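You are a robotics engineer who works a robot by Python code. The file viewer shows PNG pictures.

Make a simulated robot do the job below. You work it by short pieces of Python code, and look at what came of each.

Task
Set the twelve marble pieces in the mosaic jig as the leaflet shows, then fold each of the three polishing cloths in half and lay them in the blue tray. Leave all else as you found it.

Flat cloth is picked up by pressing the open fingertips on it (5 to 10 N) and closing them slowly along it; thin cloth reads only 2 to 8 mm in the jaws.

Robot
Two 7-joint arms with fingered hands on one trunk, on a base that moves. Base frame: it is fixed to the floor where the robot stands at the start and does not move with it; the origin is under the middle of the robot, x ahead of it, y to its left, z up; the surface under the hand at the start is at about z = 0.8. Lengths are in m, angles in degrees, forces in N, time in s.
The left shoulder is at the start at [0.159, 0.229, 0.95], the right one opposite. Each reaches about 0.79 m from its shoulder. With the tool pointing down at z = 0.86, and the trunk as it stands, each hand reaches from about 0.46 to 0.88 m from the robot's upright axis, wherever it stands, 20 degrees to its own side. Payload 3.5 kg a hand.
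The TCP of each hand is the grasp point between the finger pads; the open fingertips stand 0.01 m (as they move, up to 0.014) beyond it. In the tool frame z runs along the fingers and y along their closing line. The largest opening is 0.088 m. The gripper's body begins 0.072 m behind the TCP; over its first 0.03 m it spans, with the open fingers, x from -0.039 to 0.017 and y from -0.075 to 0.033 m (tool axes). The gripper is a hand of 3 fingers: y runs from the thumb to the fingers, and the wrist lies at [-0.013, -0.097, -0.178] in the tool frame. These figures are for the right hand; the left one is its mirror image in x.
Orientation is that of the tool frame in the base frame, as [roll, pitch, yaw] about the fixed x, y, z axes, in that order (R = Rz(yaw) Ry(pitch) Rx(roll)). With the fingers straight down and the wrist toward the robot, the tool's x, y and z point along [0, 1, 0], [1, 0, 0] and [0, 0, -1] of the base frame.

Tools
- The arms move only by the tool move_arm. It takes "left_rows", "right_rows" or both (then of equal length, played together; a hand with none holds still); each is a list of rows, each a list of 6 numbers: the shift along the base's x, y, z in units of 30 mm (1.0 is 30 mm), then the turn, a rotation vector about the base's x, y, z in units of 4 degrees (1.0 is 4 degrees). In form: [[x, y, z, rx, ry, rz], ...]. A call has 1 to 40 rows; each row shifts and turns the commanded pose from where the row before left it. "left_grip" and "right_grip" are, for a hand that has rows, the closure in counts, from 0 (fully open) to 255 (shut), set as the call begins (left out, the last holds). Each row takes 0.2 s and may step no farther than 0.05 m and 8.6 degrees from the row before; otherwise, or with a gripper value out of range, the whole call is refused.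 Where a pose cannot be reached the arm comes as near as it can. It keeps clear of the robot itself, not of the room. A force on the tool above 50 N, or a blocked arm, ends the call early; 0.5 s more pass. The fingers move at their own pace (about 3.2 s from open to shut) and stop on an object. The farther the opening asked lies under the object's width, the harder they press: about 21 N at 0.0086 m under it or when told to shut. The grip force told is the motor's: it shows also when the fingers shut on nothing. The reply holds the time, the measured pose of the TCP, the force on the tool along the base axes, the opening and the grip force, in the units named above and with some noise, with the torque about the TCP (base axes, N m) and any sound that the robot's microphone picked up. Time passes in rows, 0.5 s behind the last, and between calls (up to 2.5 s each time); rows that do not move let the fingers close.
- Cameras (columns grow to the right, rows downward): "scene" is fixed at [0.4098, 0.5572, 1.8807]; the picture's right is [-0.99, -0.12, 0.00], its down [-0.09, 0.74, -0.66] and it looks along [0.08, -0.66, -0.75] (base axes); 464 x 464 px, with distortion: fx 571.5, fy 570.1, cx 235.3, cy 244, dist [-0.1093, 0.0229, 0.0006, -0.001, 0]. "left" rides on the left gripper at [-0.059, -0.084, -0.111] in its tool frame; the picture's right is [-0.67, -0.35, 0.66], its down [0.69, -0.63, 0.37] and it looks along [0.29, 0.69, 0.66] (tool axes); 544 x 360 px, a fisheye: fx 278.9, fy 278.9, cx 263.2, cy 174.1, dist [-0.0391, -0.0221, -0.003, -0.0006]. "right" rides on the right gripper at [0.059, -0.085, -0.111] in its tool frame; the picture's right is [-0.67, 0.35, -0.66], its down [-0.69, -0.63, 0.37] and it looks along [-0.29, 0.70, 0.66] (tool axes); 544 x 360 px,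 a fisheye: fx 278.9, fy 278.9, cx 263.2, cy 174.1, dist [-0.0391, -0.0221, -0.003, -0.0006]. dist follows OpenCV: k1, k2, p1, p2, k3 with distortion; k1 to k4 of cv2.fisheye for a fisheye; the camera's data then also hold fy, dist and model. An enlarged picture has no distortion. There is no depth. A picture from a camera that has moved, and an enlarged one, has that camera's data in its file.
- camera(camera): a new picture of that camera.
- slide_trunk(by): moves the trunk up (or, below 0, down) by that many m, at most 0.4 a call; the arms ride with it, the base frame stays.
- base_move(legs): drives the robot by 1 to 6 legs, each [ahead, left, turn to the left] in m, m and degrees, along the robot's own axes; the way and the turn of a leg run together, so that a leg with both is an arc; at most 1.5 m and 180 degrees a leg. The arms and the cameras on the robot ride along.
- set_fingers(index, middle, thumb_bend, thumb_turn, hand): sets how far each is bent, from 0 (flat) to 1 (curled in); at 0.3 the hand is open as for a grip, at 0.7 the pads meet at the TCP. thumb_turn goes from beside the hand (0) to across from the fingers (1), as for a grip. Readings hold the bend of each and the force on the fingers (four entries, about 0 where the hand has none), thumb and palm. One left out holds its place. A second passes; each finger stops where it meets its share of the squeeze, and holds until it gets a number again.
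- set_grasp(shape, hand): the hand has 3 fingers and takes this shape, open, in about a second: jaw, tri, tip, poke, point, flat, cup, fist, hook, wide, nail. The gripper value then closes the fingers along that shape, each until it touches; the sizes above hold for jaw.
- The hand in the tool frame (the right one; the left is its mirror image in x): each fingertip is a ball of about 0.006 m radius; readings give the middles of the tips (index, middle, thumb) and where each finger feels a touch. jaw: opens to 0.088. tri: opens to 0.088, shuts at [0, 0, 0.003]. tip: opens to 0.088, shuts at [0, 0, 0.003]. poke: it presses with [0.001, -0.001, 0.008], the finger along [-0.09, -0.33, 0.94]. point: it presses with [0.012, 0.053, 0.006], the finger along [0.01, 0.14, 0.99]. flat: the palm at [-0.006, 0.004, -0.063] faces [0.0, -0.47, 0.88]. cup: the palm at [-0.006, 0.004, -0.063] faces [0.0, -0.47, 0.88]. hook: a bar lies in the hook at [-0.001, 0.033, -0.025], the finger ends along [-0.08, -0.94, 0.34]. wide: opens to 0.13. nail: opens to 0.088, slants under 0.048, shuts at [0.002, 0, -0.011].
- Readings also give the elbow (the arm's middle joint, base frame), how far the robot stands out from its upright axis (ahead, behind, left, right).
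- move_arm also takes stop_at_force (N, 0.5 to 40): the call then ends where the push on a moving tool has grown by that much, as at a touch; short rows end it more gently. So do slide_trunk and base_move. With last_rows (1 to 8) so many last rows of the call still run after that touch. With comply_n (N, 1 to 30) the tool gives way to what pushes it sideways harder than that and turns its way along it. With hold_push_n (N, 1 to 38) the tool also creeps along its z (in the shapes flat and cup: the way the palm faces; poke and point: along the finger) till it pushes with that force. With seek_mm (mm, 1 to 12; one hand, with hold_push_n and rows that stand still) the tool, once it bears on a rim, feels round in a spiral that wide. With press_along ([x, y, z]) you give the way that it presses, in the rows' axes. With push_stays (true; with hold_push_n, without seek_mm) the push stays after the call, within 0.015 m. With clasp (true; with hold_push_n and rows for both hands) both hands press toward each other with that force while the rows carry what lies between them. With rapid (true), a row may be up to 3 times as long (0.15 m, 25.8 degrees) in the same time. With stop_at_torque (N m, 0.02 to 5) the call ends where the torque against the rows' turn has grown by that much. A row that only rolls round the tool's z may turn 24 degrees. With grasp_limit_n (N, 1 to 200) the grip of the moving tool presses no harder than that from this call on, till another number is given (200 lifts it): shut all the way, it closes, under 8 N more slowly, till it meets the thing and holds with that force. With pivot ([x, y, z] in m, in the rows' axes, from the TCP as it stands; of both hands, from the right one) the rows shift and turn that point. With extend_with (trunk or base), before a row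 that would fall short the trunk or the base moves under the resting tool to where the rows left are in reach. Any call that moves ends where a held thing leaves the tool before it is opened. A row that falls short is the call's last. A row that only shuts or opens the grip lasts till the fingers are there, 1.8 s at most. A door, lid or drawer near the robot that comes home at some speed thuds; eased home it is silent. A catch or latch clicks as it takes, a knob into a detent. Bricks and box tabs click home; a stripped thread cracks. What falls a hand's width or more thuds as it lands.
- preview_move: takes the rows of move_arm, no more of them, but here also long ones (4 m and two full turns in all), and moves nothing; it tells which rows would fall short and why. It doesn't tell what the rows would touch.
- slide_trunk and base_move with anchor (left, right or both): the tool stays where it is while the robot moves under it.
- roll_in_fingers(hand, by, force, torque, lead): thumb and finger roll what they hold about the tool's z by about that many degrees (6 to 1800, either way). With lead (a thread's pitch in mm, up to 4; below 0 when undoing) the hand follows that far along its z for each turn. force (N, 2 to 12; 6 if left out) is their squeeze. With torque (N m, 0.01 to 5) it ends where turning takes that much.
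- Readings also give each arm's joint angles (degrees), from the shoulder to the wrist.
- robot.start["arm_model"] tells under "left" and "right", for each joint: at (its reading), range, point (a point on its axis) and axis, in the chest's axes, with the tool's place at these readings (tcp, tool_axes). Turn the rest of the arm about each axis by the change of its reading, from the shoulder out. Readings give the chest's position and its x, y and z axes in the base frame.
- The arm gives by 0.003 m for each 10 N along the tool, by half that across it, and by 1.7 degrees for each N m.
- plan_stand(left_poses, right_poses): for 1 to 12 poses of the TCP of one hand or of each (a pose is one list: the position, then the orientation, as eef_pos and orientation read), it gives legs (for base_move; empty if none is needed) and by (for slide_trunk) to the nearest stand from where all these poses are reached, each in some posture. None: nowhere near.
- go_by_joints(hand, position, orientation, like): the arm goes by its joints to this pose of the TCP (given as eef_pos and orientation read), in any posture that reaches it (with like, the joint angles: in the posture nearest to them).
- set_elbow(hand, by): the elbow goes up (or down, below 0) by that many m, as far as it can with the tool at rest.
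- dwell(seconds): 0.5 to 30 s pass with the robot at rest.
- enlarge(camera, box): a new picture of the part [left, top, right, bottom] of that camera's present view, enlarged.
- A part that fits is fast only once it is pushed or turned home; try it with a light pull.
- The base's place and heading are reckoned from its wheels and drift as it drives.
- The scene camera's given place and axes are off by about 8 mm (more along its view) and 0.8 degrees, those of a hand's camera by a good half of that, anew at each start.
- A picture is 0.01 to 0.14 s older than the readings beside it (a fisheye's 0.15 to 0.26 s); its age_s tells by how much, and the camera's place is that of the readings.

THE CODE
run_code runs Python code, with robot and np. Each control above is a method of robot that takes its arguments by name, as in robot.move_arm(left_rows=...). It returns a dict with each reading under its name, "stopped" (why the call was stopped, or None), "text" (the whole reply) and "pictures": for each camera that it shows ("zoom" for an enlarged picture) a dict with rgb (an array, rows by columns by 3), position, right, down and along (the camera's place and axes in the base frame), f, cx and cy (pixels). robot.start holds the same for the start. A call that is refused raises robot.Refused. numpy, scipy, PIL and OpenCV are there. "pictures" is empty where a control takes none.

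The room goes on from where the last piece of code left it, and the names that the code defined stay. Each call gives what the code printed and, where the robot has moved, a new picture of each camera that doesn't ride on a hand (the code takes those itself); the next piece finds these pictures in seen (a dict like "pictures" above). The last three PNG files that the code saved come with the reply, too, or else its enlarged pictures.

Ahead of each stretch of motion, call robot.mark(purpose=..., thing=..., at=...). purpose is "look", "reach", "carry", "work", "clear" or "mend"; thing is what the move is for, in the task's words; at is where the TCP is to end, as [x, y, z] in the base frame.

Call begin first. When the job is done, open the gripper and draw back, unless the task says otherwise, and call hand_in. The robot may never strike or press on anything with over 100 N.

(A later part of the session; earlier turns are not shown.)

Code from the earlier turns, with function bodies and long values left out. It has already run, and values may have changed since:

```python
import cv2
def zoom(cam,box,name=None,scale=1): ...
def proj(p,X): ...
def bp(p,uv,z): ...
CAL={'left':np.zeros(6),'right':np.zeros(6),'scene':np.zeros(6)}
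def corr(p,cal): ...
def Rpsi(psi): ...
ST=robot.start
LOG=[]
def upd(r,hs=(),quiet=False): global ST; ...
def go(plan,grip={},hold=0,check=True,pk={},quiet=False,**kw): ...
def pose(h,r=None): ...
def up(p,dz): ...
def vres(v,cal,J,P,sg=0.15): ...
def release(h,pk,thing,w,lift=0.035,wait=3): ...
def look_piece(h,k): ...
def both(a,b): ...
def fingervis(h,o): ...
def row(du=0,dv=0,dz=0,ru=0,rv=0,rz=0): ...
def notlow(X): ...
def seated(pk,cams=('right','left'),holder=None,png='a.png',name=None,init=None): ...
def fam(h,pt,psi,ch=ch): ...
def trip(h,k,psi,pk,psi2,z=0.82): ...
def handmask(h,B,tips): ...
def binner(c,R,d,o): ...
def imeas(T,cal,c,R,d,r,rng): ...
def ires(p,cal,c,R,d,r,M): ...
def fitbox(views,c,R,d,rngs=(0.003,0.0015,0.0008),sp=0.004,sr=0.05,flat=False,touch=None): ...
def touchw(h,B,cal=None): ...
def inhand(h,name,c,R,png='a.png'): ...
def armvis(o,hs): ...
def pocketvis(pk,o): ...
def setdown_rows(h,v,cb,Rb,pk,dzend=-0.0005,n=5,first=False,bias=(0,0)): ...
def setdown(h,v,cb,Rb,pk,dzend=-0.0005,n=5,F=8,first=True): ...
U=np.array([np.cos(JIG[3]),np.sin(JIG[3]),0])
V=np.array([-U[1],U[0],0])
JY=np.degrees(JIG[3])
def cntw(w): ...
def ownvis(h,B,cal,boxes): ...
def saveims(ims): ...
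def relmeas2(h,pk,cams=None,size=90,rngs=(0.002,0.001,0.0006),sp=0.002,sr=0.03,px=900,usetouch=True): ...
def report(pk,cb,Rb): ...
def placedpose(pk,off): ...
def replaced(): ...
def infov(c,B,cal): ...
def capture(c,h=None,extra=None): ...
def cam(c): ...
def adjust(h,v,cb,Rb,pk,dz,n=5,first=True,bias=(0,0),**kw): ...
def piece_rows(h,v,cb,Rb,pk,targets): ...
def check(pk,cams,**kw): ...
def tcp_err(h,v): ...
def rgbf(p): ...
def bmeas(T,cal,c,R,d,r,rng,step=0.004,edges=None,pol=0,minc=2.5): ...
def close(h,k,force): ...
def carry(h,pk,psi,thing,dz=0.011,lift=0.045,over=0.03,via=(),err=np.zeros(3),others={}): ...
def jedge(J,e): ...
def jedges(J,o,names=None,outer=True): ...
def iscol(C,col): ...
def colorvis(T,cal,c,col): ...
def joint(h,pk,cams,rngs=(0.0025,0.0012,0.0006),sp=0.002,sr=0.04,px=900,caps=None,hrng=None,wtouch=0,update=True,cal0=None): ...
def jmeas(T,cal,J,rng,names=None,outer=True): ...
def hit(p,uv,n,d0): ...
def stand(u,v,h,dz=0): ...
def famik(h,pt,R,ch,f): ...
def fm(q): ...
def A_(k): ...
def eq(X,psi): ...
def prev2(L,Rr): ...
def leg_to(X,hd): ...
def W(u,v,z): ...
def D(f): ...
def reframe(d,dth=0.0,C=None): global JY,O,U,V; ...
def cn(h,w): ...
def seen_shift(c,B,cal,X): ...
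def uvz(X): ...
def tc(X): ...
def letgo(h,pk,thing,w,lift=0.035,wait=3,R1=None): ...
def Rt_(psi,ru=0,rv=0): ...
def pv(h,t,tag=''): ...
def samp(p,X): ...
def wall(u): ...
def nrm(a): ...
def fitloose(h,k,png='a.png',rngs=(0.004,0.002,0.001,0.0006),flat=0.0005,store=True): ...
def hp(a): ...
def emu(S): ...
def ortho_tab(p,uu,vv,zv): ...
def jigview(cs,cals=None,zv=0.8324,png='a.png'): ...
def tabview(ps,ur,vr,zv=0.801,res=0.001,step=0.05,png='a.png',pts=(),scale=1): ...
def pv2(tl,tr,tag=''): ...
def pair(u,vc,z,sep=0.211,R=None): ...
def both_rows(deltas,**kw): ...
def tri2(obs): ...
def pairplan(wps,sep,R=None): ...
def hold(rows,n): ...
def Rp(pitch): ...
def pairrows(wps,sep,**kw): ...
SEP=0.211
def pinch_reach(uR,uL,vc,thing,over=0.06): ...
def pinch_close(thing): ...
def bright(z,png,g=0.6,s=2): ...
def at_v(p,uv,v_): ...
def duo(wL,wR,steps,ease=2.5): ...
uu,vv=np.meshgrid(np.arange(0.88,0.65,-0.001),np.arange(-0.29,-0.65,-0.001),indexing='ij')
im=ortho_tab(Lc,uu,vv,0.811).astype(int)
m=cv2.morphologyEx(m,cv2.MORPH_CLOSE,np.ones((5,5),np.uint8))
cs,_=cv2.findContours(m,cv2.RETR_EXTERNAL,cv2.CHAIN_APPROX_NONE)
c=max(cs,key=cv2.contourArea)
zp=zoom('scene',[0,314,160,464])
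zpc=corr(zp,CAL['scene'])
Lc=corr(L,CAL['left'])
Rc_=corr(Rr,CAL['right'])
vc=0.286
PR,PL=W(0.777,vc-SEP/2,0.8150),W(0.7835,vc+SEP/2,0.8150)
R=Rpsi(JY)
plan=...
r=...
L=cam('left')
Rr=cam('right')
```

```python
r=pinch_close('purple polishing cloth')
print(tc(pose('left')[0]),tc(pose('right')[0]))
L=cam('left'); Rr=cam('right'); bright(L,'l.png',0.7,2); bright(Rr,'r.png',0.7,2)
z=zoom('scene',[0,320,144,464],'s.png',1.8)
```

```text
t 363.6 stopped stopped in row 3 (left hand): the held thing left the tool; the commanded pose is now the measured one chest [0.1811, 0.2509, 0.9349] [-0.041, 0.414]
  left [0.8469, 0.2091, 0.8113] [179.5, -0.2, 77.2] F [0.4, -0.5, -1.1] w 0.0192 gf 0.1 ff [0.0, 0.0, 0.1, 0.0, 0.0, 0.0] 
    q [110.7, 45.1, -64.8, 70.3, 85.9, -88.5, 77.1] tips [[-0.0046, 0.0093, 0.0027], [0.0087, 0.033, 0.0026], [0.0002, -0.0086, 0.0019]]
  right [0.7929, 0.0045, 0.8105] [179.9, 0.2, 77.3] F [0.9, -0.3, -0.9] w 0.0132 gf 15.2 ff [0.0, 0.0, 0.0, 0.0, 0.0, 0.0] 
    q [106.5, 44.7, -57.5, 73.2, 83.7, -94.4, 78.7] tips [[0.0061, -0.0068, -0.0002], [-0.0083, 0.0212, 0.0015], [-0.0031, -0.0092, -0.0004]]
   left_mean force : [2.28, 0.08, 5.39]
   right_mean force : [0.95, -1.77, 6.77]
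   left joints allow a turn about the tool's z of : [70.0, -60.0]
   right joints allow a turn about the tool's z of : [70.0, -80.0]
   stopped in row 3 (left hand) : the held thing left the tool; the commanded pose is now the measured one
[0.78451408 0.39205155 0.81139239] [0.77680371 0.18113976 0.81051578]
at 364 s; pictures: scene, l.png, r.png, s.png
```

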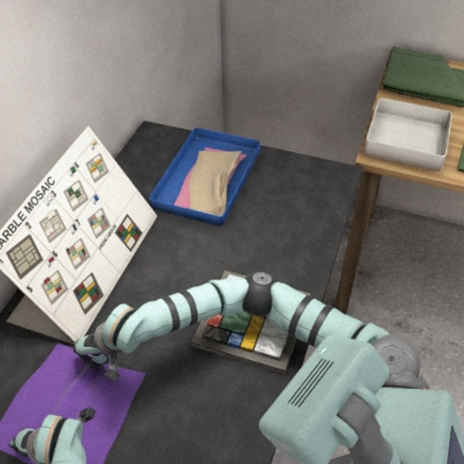

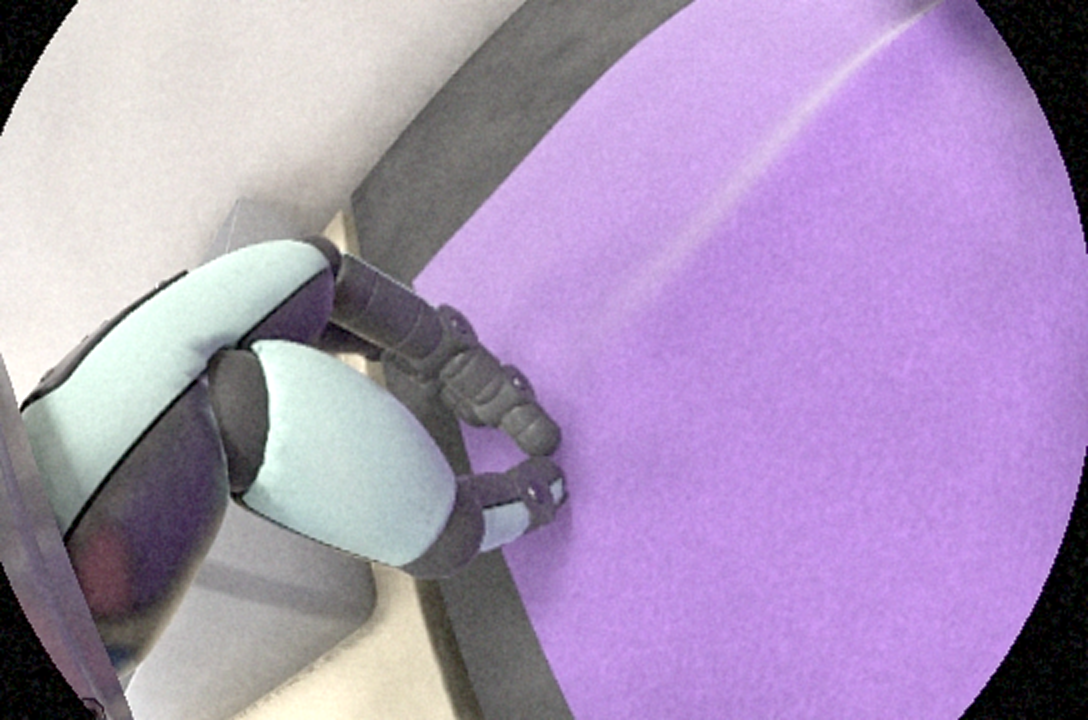

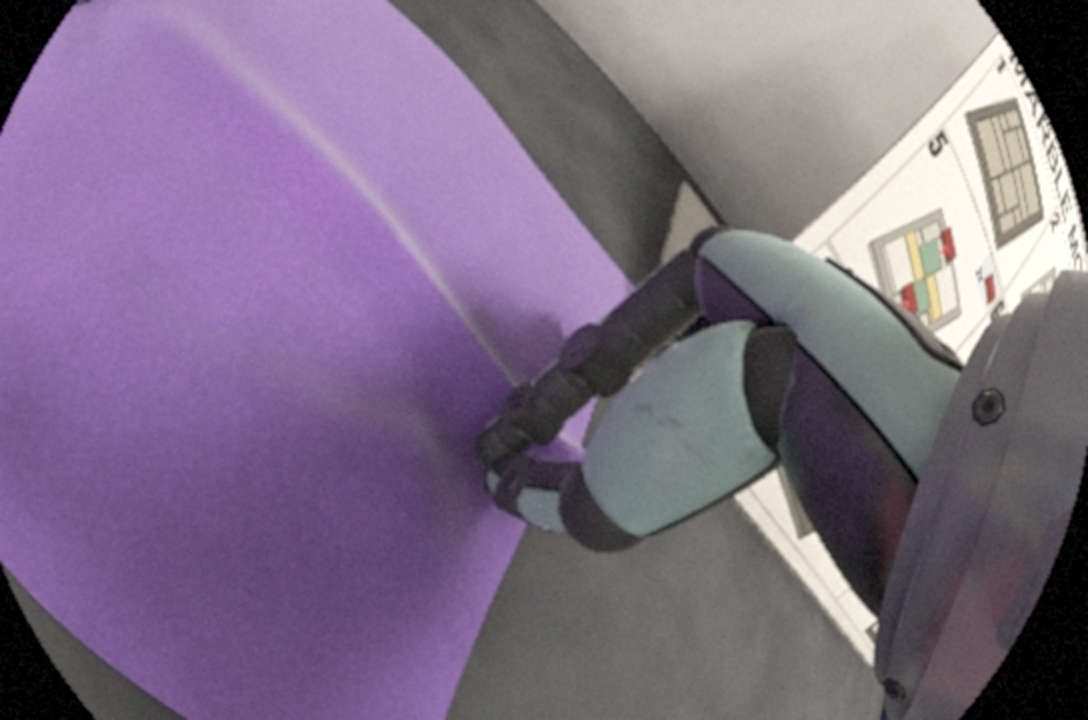

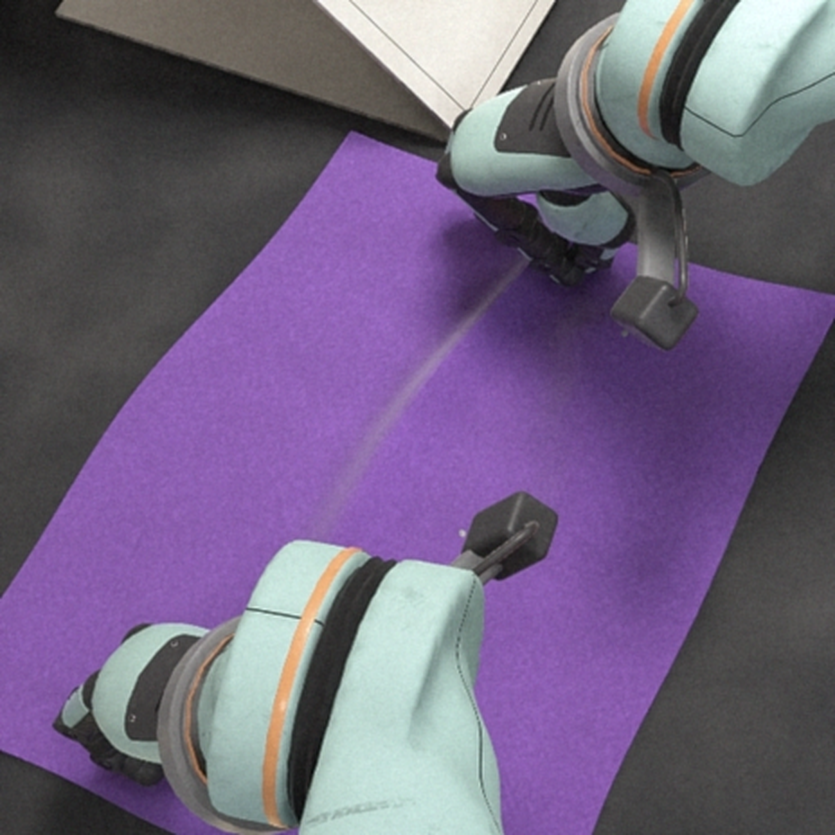

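```python
Lc=corr(L,CAL['left']); Rc_=corr(Rr,CAL['right'])
tabview([Lc,Rc_],(0.62,0.94),(0.12,0.45),0.802,png='t.png',scale=2)
zr=zoom('right',[190,130,340,280]); bright(zr,'zr.png',0.9,1.6)
zl=zoom('left',[400,0,510,110]); bright(zl,'zl.png',0.9,1.6)
for l in LOG[-400:]:
    if l.get('left_shape') in('tip','tri','nail') or l.get('right_shape') in ('tip','tri','nail'):
        print(l['t'],l['left_shape'],l['left_fingertips'],l['right_shape'],l['right_fingertips'])
```

```text
at 364 s; pictures: t.png, zr.png, zl.png
```

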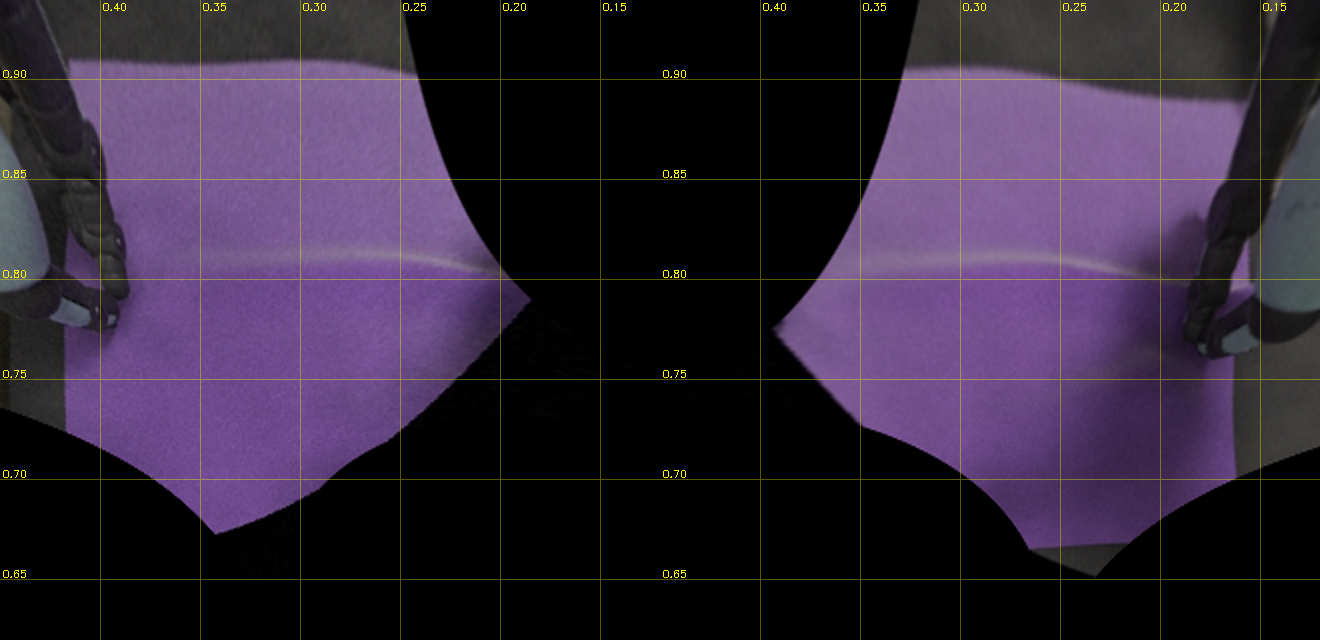

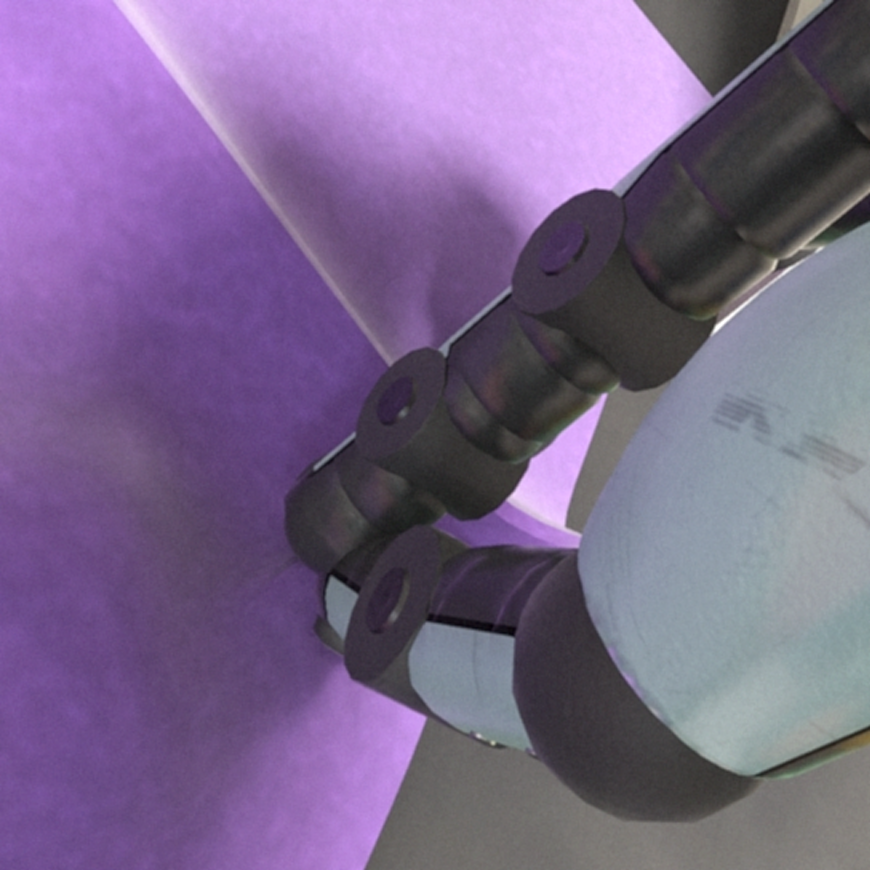

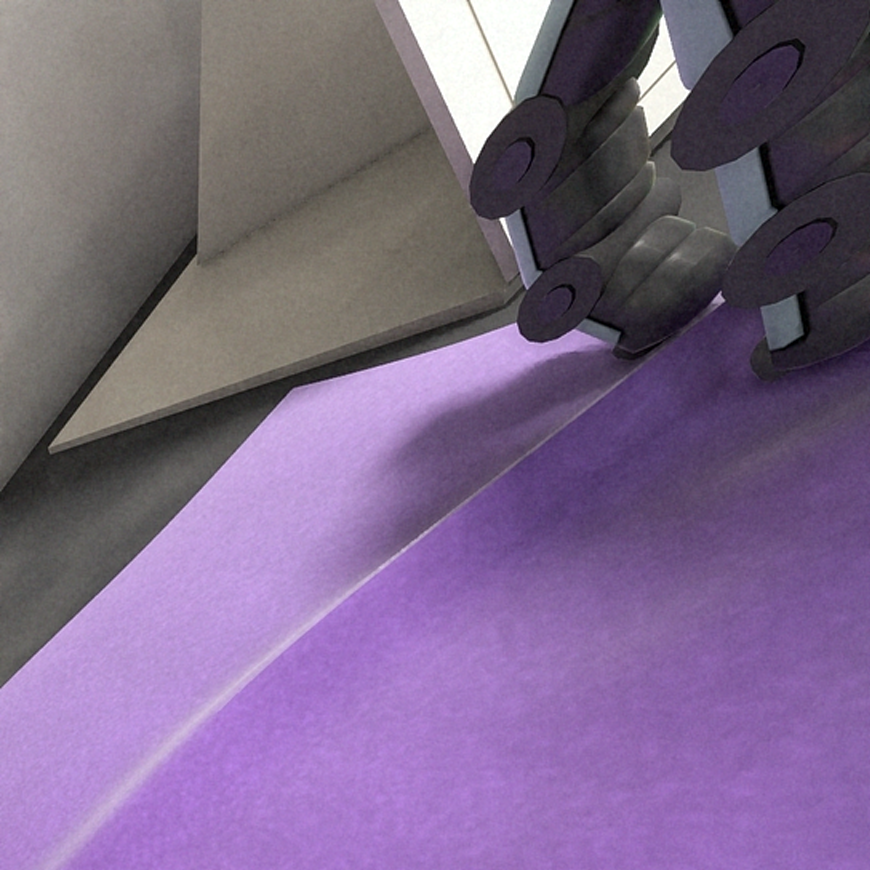

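```python
PR,PL=W(0.779,vc-SEP/2,0.8135),W(0.7835,vc+SEP/2,0.8135); RR,RL=Rt_(JY,-5,0),Rt_(JY,5,0)
robot.mark(purpose='mend',thing='purple polishing cloth: set the fingertips down anew',at=up(PR,-0.003).tolist())
r=upd(robot.move_arm(left_rows=[row(0,0,4),row(0,0,7)],right_rows=[row(0,0,4),row(0,0,7)]),quiet=True) if False else None
plan={'right':[(up(PR,0.016),RR,0.008),(up(PR,0.014),RR,0.002),(PR,RR,0.007)],'left':[(up(PL,0.016),RL,0.008),(up(PL,0.014),RL,0.002),(PL,RL,0.007)]}
r=go(plan,{'left':cn('left',0.05),'right':cn('right',0.05)},hold=0,grasp_limit_n=200)
if r is not None and r['stopped'] is None:
    Z=[[0]*6]*5
    r=upd(robot.move_arm(left_rows=Z,right_rows=Z,hold_push_n=6),['left','right'])
    print(tc(pose('left')[0]),tc(pose('right')[0]))
L=cam('left'); Rr=cam('right'); bright(L,'l.png',0.7,2); bright(Rr,'r.png',0.7,2)
Lc=corr(L,CAL['left']); Rc_=corr(Rr,CAL['right'])
tabview([Lc,Rc_],(0.62,0.94),(0.12,0.45),0.802,png='t.png',scale=2)
```

```text
t 366.0 stopped None chest [0.181, 0.251, 0.9352] [-0.041, 0.414]
  right [0.7948, 0.0038, 0.8129] [179.7, 4.8, 77.3] F [0.8, -0.2, -0.8] w 0.049 gf 0.1 ff [0.0, 0.0, 0.0, 0.0, 0.0, 0.0] 
    q [108.2, 42.9, -59.1, 71.3, 83.0, -97.6, 78.5] tips [[0.005, 0.0317, 0.0029], [-0.0105, 0.0315, 0.0035], [-0.001, -0.0316, 0.0024]]
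  left [0.846, 0.2083, 0.8118] [179.9, -5.1, 77.5] F [1.2, 0.7, -0.7] w 0.0493 gf 0.0 ff [0.0, 0.0, 0.0, 0.0, 0.0, 0.0] 
    q [112.4, 42.9, -66.6, 68.5, 85.7, -92.6, 77.7] tips [[-0.0056, 0.0311, 0.0025], [0.01, 0.0297, 0.0021], [0.0002, -0.0318, 0.0009]]
   left joints allow a turn about the tool's z of : [70.0, -60.0]
   right joints allow a turn about the tool's z of : [60.0, -70.0]
t 367.5 stopped None chest [0.1784, 0.2514, 0.9357] [-0.041, 0.414]
  left [0.8453, 0.208, 0.8111] [179.5, -4.8, 77.3] F [0.8, -0.5, 7.5] w 0.0497 gf 0.1 ff [0.1, 0.1, 0.0, 0.0, 0.2, 0.0] 
    q [111.9, 42.8, -66.4, 68.4, 85.0, -91.7, 77.3] tips [[-0.0045, 0.0312, 0.004], [0.01, 0.0297, 0.0021], [0.0002, -0.0318, 0.0009]]
  right [0.7942, 0.0034, 0.8107] [179.5, 4.7, 77.3] F [3.3, -2.1, 9.6] w 0.0514 gf 0.0 ff [0.0, 0.0, 0.0, 0.1, 0.1, 0.0] 
    q [107.8, 42.7, -59.1, 70.9, 82.3, -96.8, 78.1] tips [[0.005, 0.0317, 0.0029], [-0.0093, 0.0309, 0.0028], [-0.0002, -0.0311, 0.0025]]
   left_mean force : [1.24, -0.21, 5.63]
   right_mean force : [2.24, -0.99, 5.03]
   left joints allow a turn about the tool's z of : [70.0, -60.0]
   right joints allow a turn about the tool's z of : [60.0, -70.0]
[0.78342594 0.39082663 0.81124399] [0.77824434 0.18031236 0.81057095]
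at 368 s; pictures: scene, l.png, r.png, t.png
```

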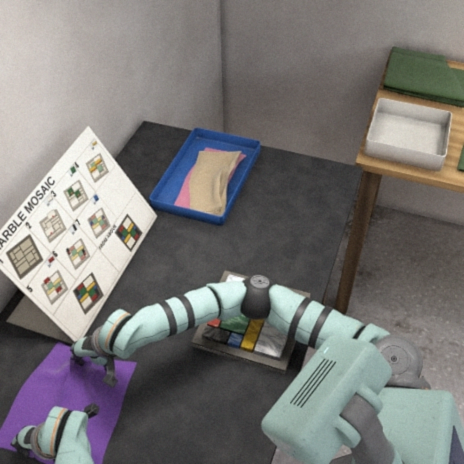

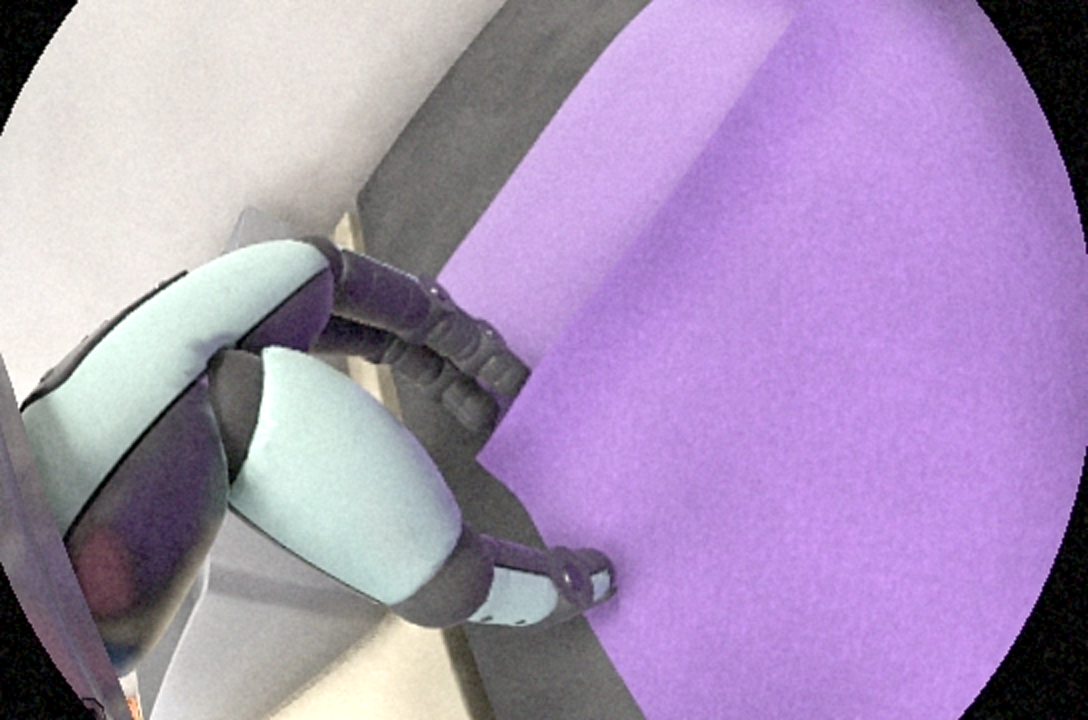

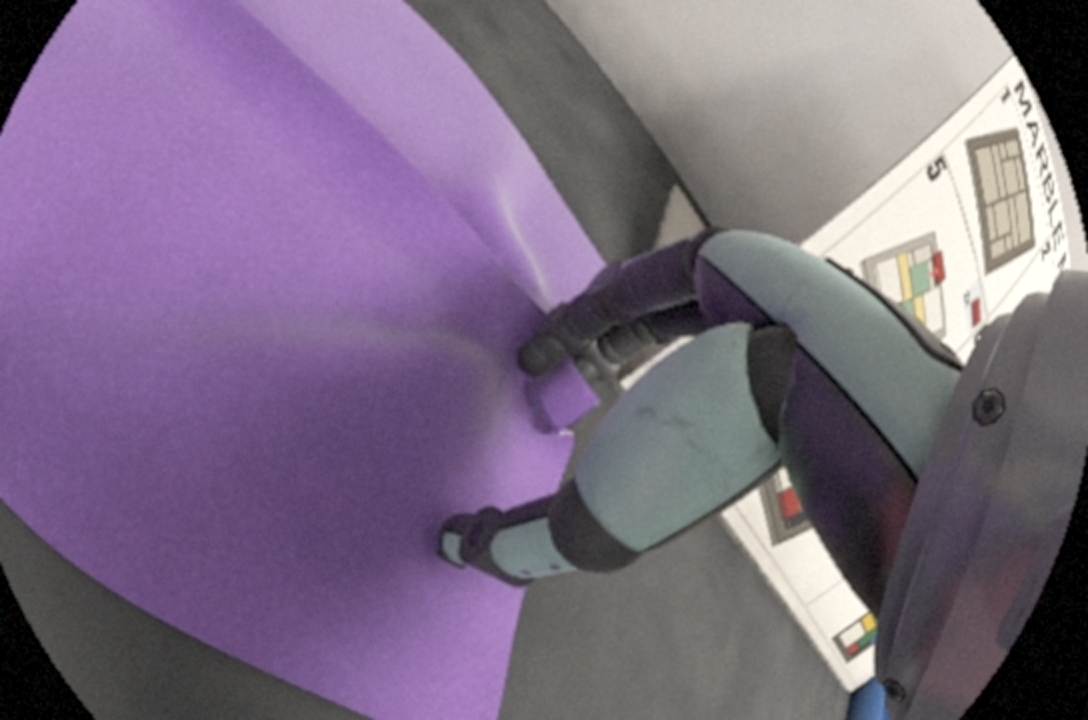

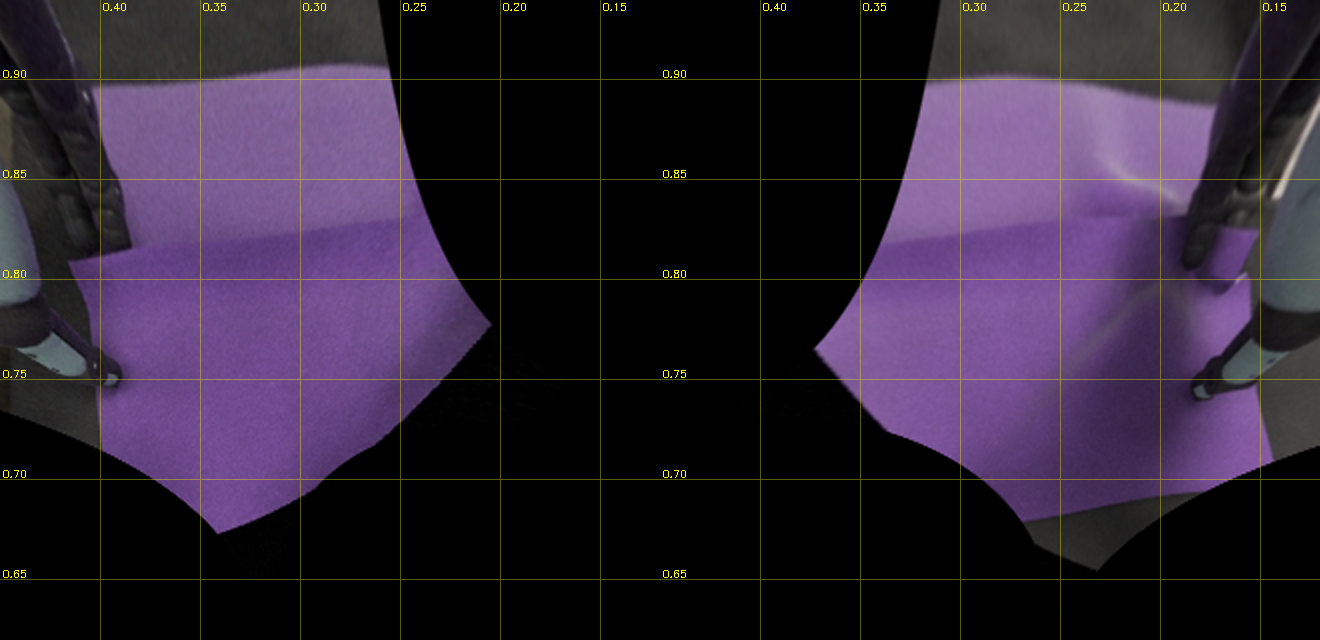

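```python
zr=zoom('right',[220,130,340,250]); bright(zr,'zr.png',0.9,1.6)
zl=zoom('left',[390,0,510,120]); bright(zl,'zl.png',0.9,1.6)
zs=zoom('scene',[0,320,144,464]); bright(zs,'zs.png',0.8,2)
```

```text
at 368 s; pictures: zr.png, zl.png, zs.png
```

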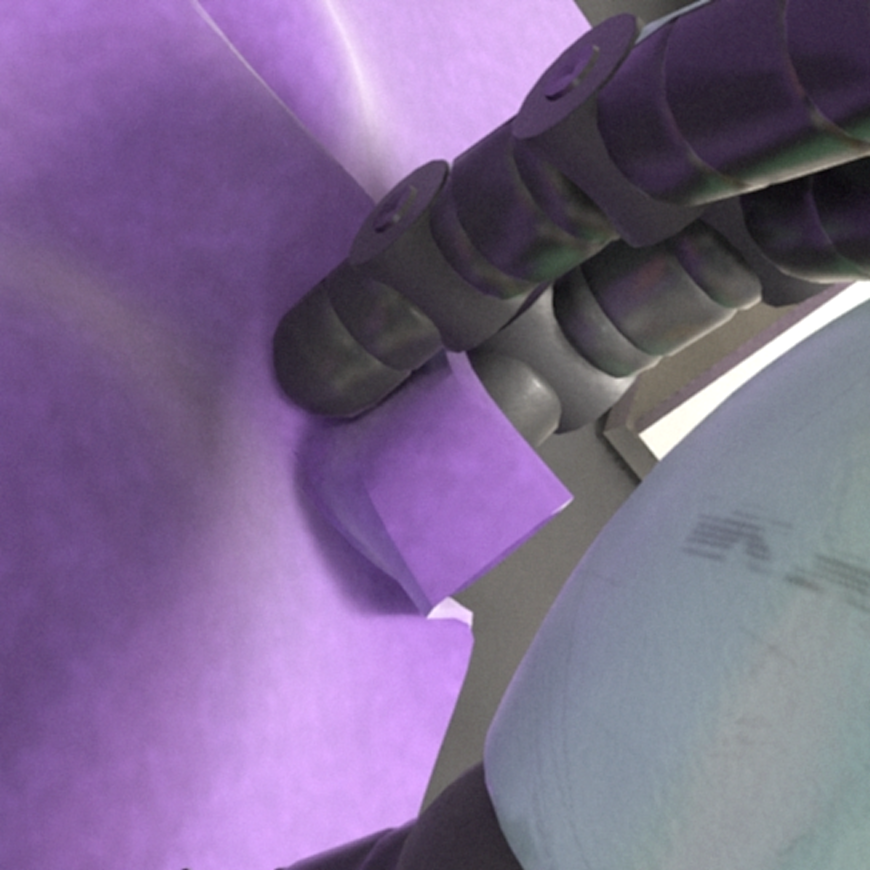

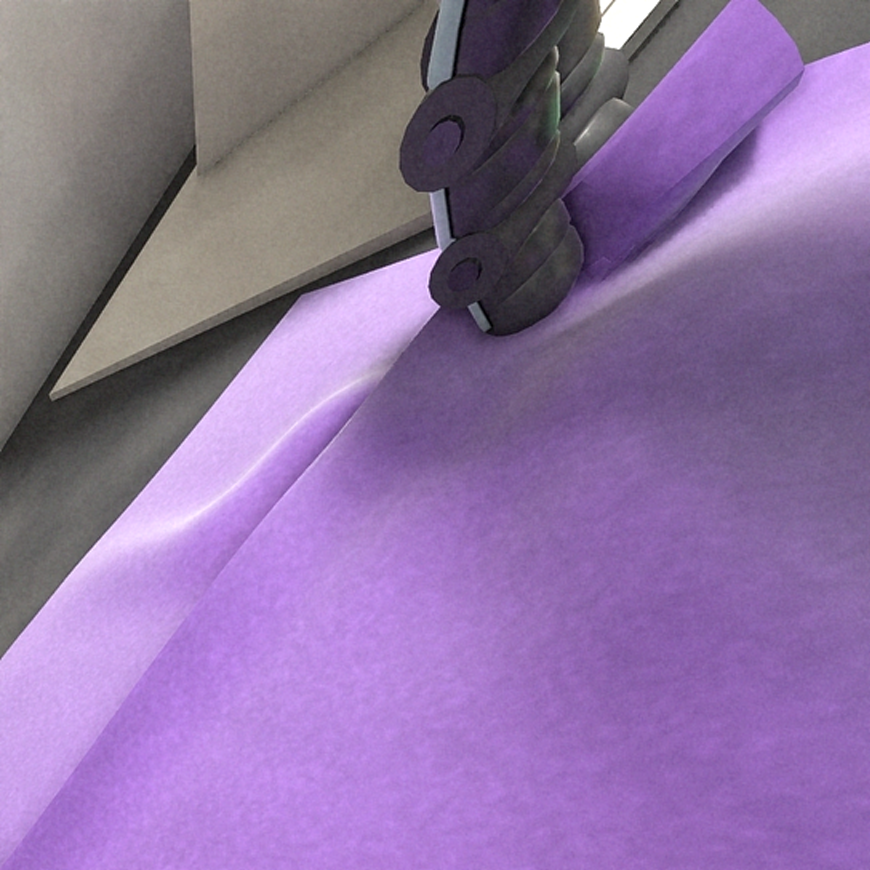

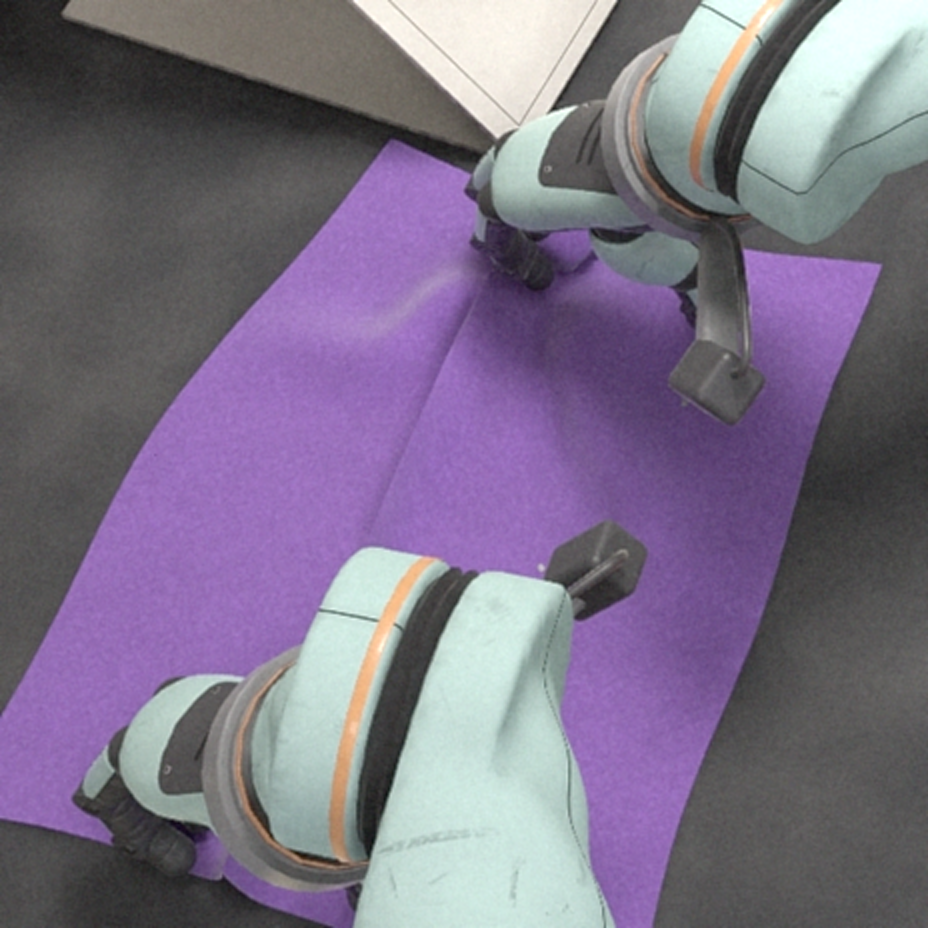

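```python
calS=CAL['scene'].copy()
zsc=corr(zs,CAL['scene']); zsc['position']=np.array(zsc['position'])+0.0115*V+0.002*U
zl2=zoom('left',[210,160,330,280]); bright(zl2,'zl.png',0.9,1.6)
zs2=zoom('scene',[10,424,50,464]); bright(zs2,'zs.png',0.8,1.6)
tabview([zsc,Lc],(0.62,0.94),(0.12,0.45),0.802,png='t.png',scale=2)
for z_ in (0.805,0.81,0.815,0.82,0.825):
    X=bp(Lc,np.array([[476/2,459/2]]),z_)[0]; print(z_,tc(X).round(4),(proj(zsc,X)*2).round(),(proj(Rc_,X)*2).round())
```

```text
0.805 [0.8057 0.4135 0.805 ] [167. 905.] [138. -84.]
0.81 [0.8008 0.4092 0.81  ] [184. 891.] [137. -87.]
0.815 [0.7959 0.405  0.815 ] [201. 877.] [136. -90.]
0.82 [0.791  0.4007 0.82  ] [218. 863.] [135. -93.]
0.825 [0.7861 0.3964 0.825 ] [235. 848.] [133. -97.]
at 368 s; pictures: zl.png, zs.png, t.png
```

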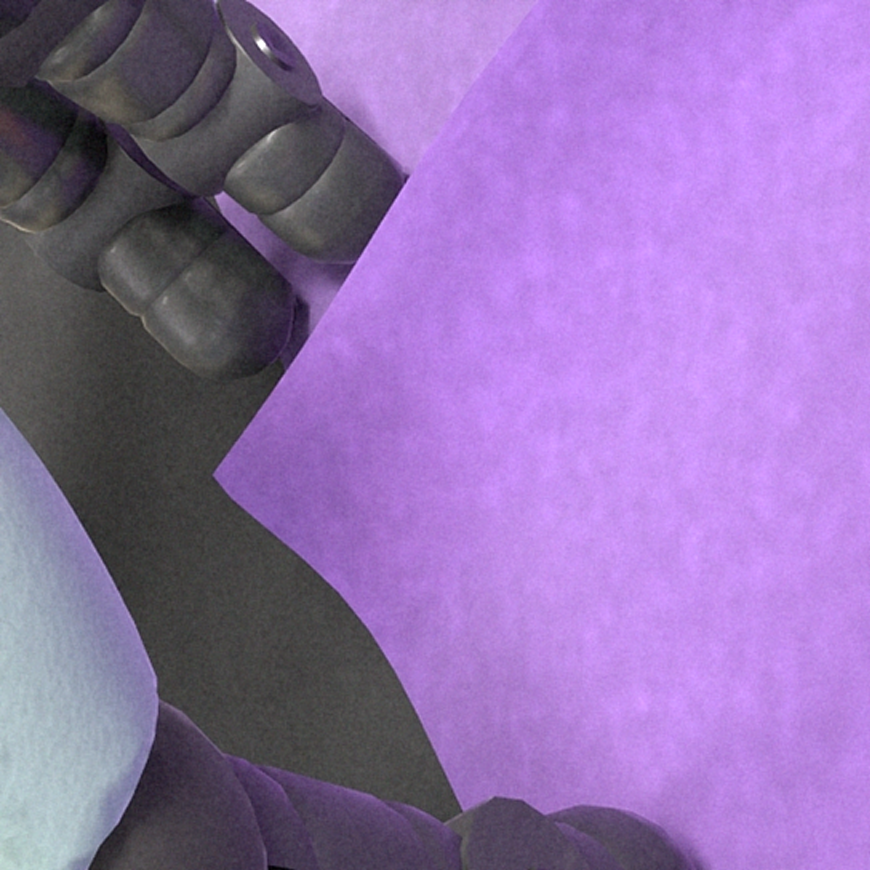

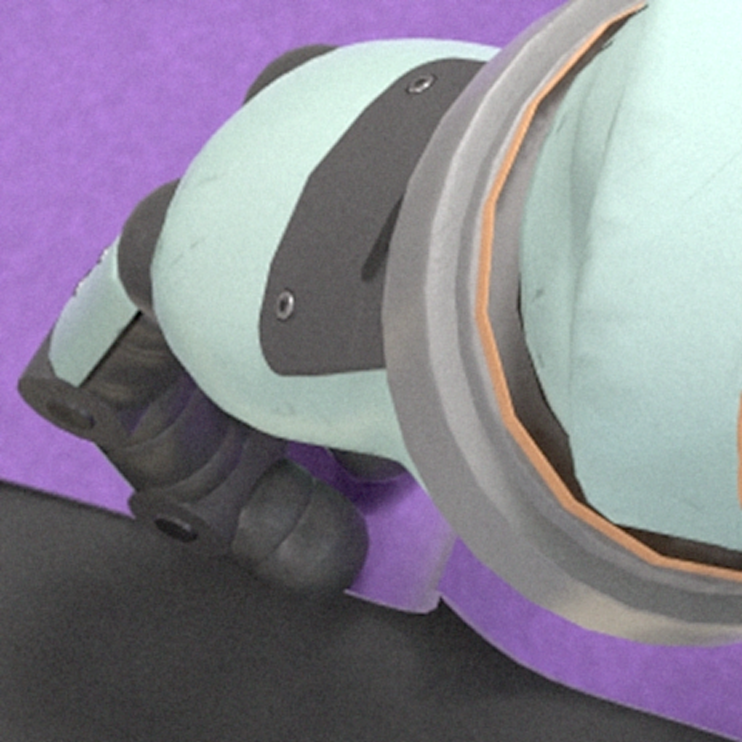

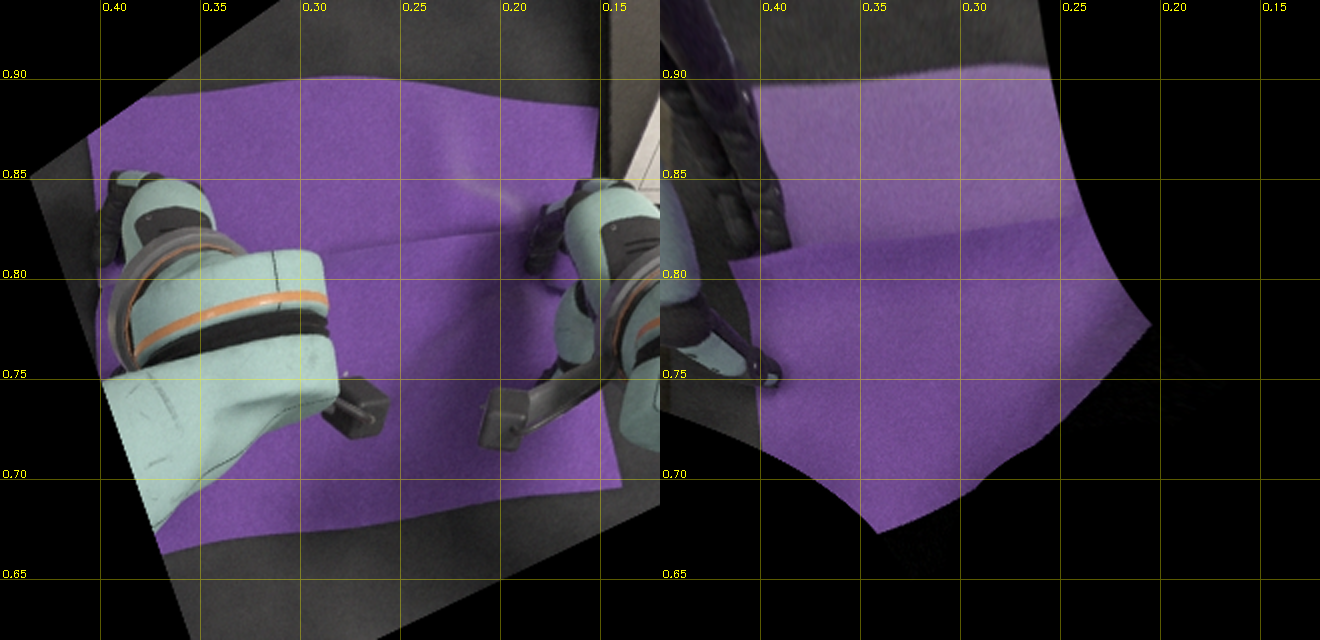

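```python
robot.mark(purpose='mend',thing='purple polishing cloth: pinch its middle line at the left',at=W(0.7795,0.378,0.811).tolist())
r=upd(robot.move_arm(left_rows=[row(0,0,3.5),row(-1,-3,2.5),row(-2,-6,0),row(-1,-4,-1.5),row(0,0,-2)]),['left'])
r=upd(robot.move_arm(left_rows=[[0]*6]*4,hold_push_n=6),['left'])
print(tc(pose('left')[0]))
robot.mark(purpose='work',thing='purple polishing cloth: pinch its middle line',at=pose('left')[0].tolist())
r=upd(robot.move_arm(left_rows=[[0]*6]*4,left_grip=cn('left',0.024),hold_push_n=6),['left'])
print(tc(pose('left')[0]))
L=cam('left'); bright(L,'l.png',0.7,2)
zl2=zoom('left',[200,150,340,290]); bright(zl2,'zl.png',0.9,1.6)
zs=zoom('scene',[0,320,144,464]); bright(zs,'zs.png',0.8,2)
```

```text
t 369.1 stopped None chest [0.1796, 0.2514, 0.9354] [-0.041, 0.414]
  left [0.8385, 0.1975, 0.8114] [179.9, -5.2, 77.4] F [-0.7, 1.4, 0.9] w 0.0496 gf 0.1 ff [0.1, 0.1, 0.0, 0.0, 0.0, 0.1] 
    q [112.7, 41.5, -66.7, 68.6, 85.6, -93.5, 79.2] tips [[-0.0045, 0.0312, 0.004], [0.01, 0.0297, 0.0021], [0.0002, -0.0318, 0.0009]]
   left joints allow a turn about the tool's z of : [70.0, -60.0]
t 370.1 stopped None chest [0.1786, 0.2516, 0.9356] [-0.041, 0.414]
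  left [0.8384, 0.1977, 0.8109] [179.6, -5.1, 77.4] F [0.4, 2.2, 6.0] w 0.0494 gf 0.0 ff [0.0, 0.0, 0.1, 0.0, 0.1, 0.0] 
    q [112.4, 41.6, -66.7, 68.7, 85.1, -93.1, 79.3] tips [[-0.0047, 0.0306, 0.0028], [0.01, 0.0297, 0.0021], [0.0002, -0.0318, 0.0009]]
   left_mean force : [-0.42, 2.1, 4.78]
   right_mean force : [0.97, -1.78, 6.93]
   left joints allow a turn about the tool's z of : [70.0, -60.0]
[0.77870691 0.37933216 0.81092688]
t 372.1 stopped None chest [0.179, 0.2513, 0.9356] [-0.041, 0.414]
  left [0.8392, 0.1967, 0.8109] [179.7, -5.2, 77.3] F [2.8, 0.0, 7.8] w 0.0133 gf 1.3 ff [0.0, 0.0, 0.1, 0.0, 0.0, 0.1] 
    q [112.5, 41.4, -66.7, 68.4, 85.1, -93.1, 79.0] tips [[-0.0053, 0.0146, 0.0033], [0.0092, 0.0099, 0.0037], [-0.0013, -0.0092, 0.0016]]
   left_mean force : [2.69, 0.41, 6.24]
   right_mean force : [0.61, -1.34, 7.45]
   left joints allow a turn about the tool's z of : [70.0, -60.0]
[0.77958875 0.37845371 0.81106886]
at 373 s; pictures: scene, l.png, zl.png, zs.png
```

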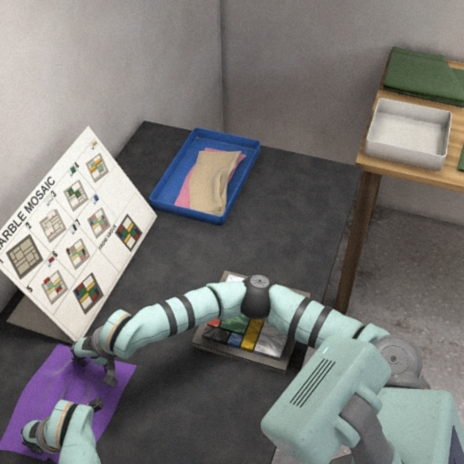

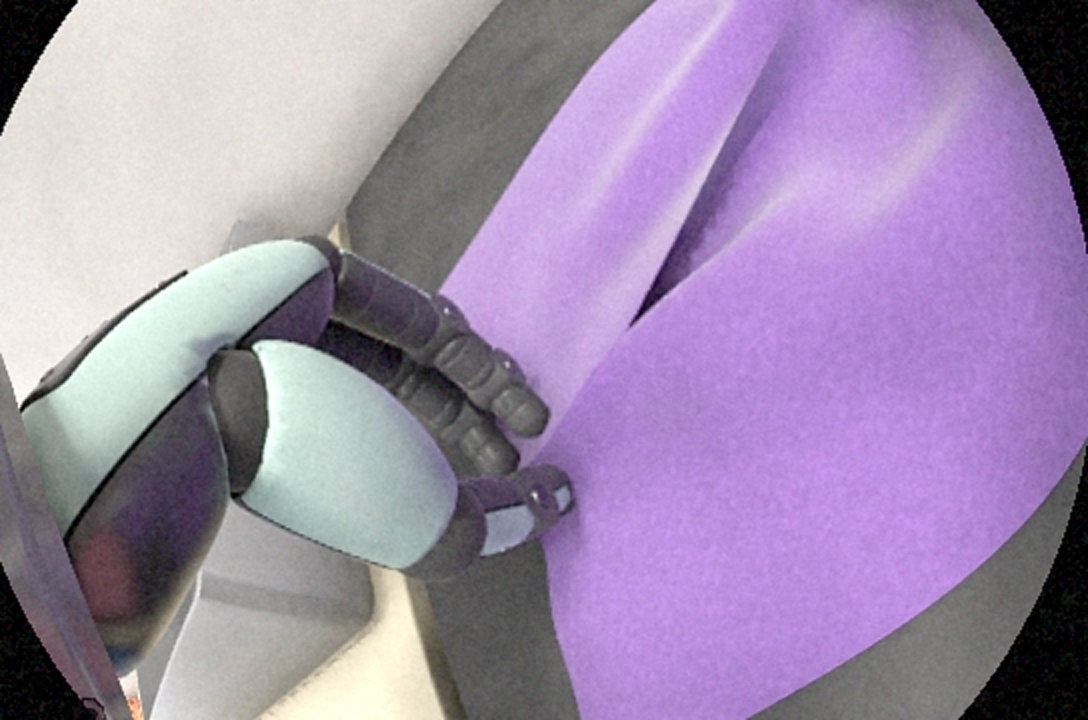

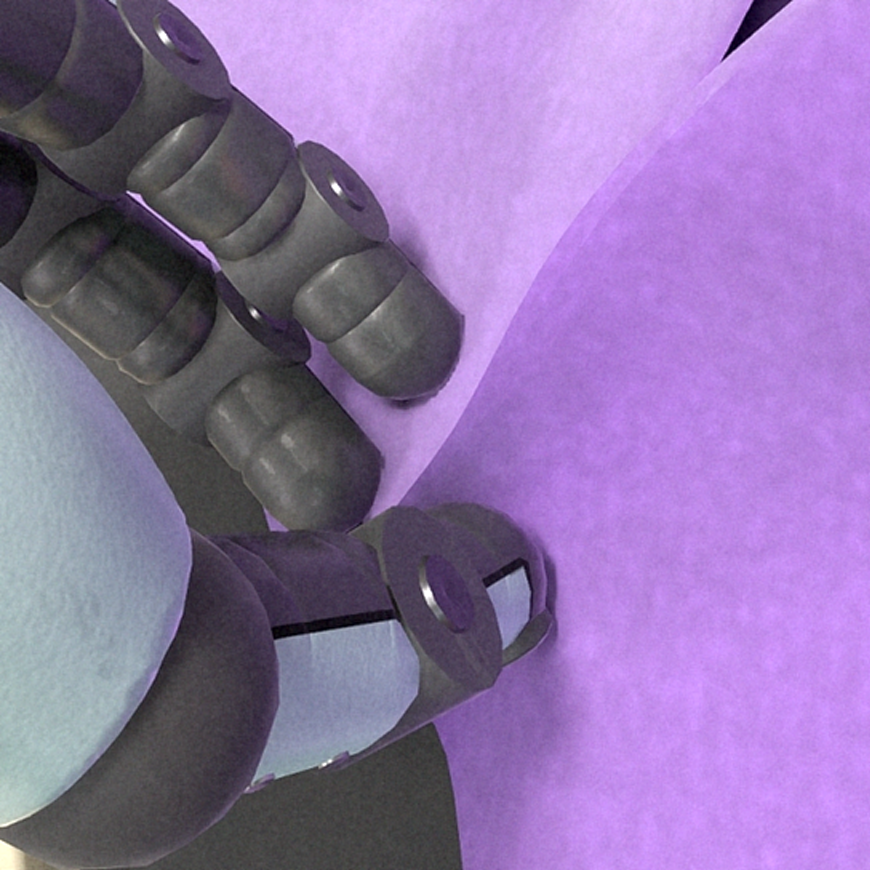

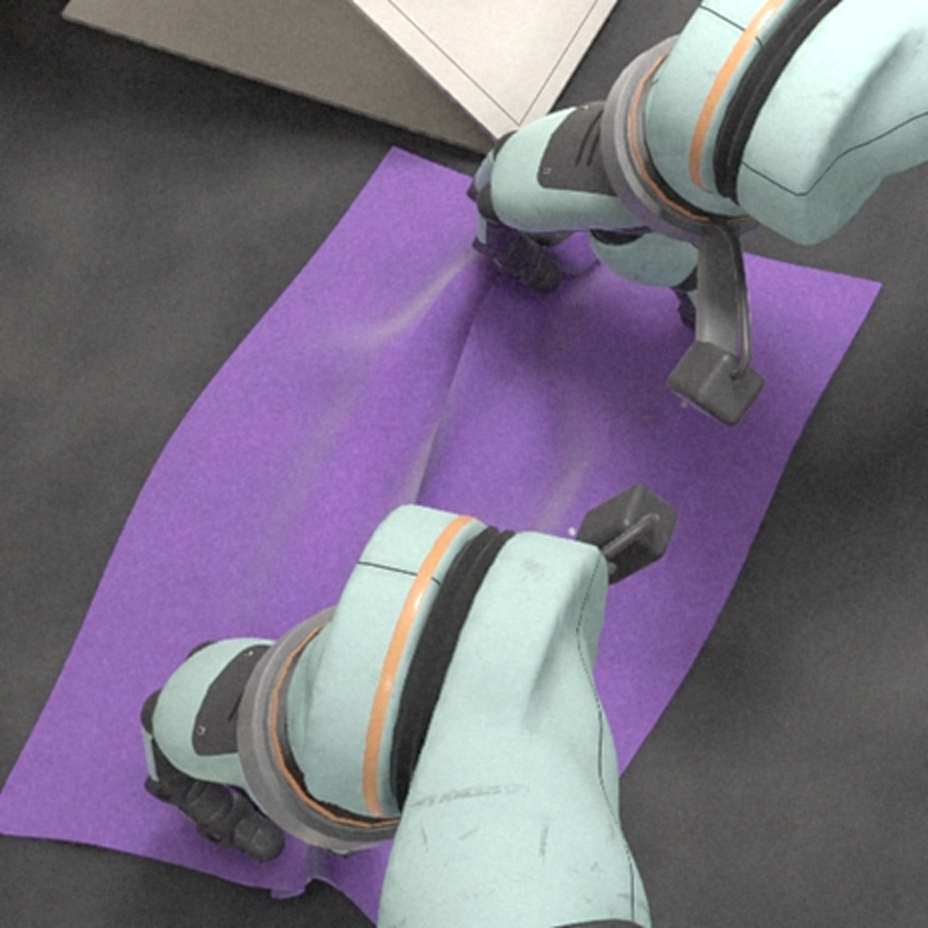

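```python
zs2=zoom('scene',[28,434,58,464]); bright(zs2,'zs.png',0.8,1.8)
Rr=cam('right'); Lc=corr(L,CAL['left']); Rc_=corr(Rr,CAL['right'])
zr=zoom('right',[20,0,150,130]); bright(zr,'zr.png',0.9,1.6)
zsc=corr(zs,CAL['scene']); zsc['position']=np.array(zsc['position'])+0.0115*V+0.002*U
tabview([zsc,Lc,Rc_],(0.62,0.94),(0.12,0.45),0.802,png='t.png',scale=1.5)
```

```text
at 373 s; pictures: zs.png, zr.png, t.png
```

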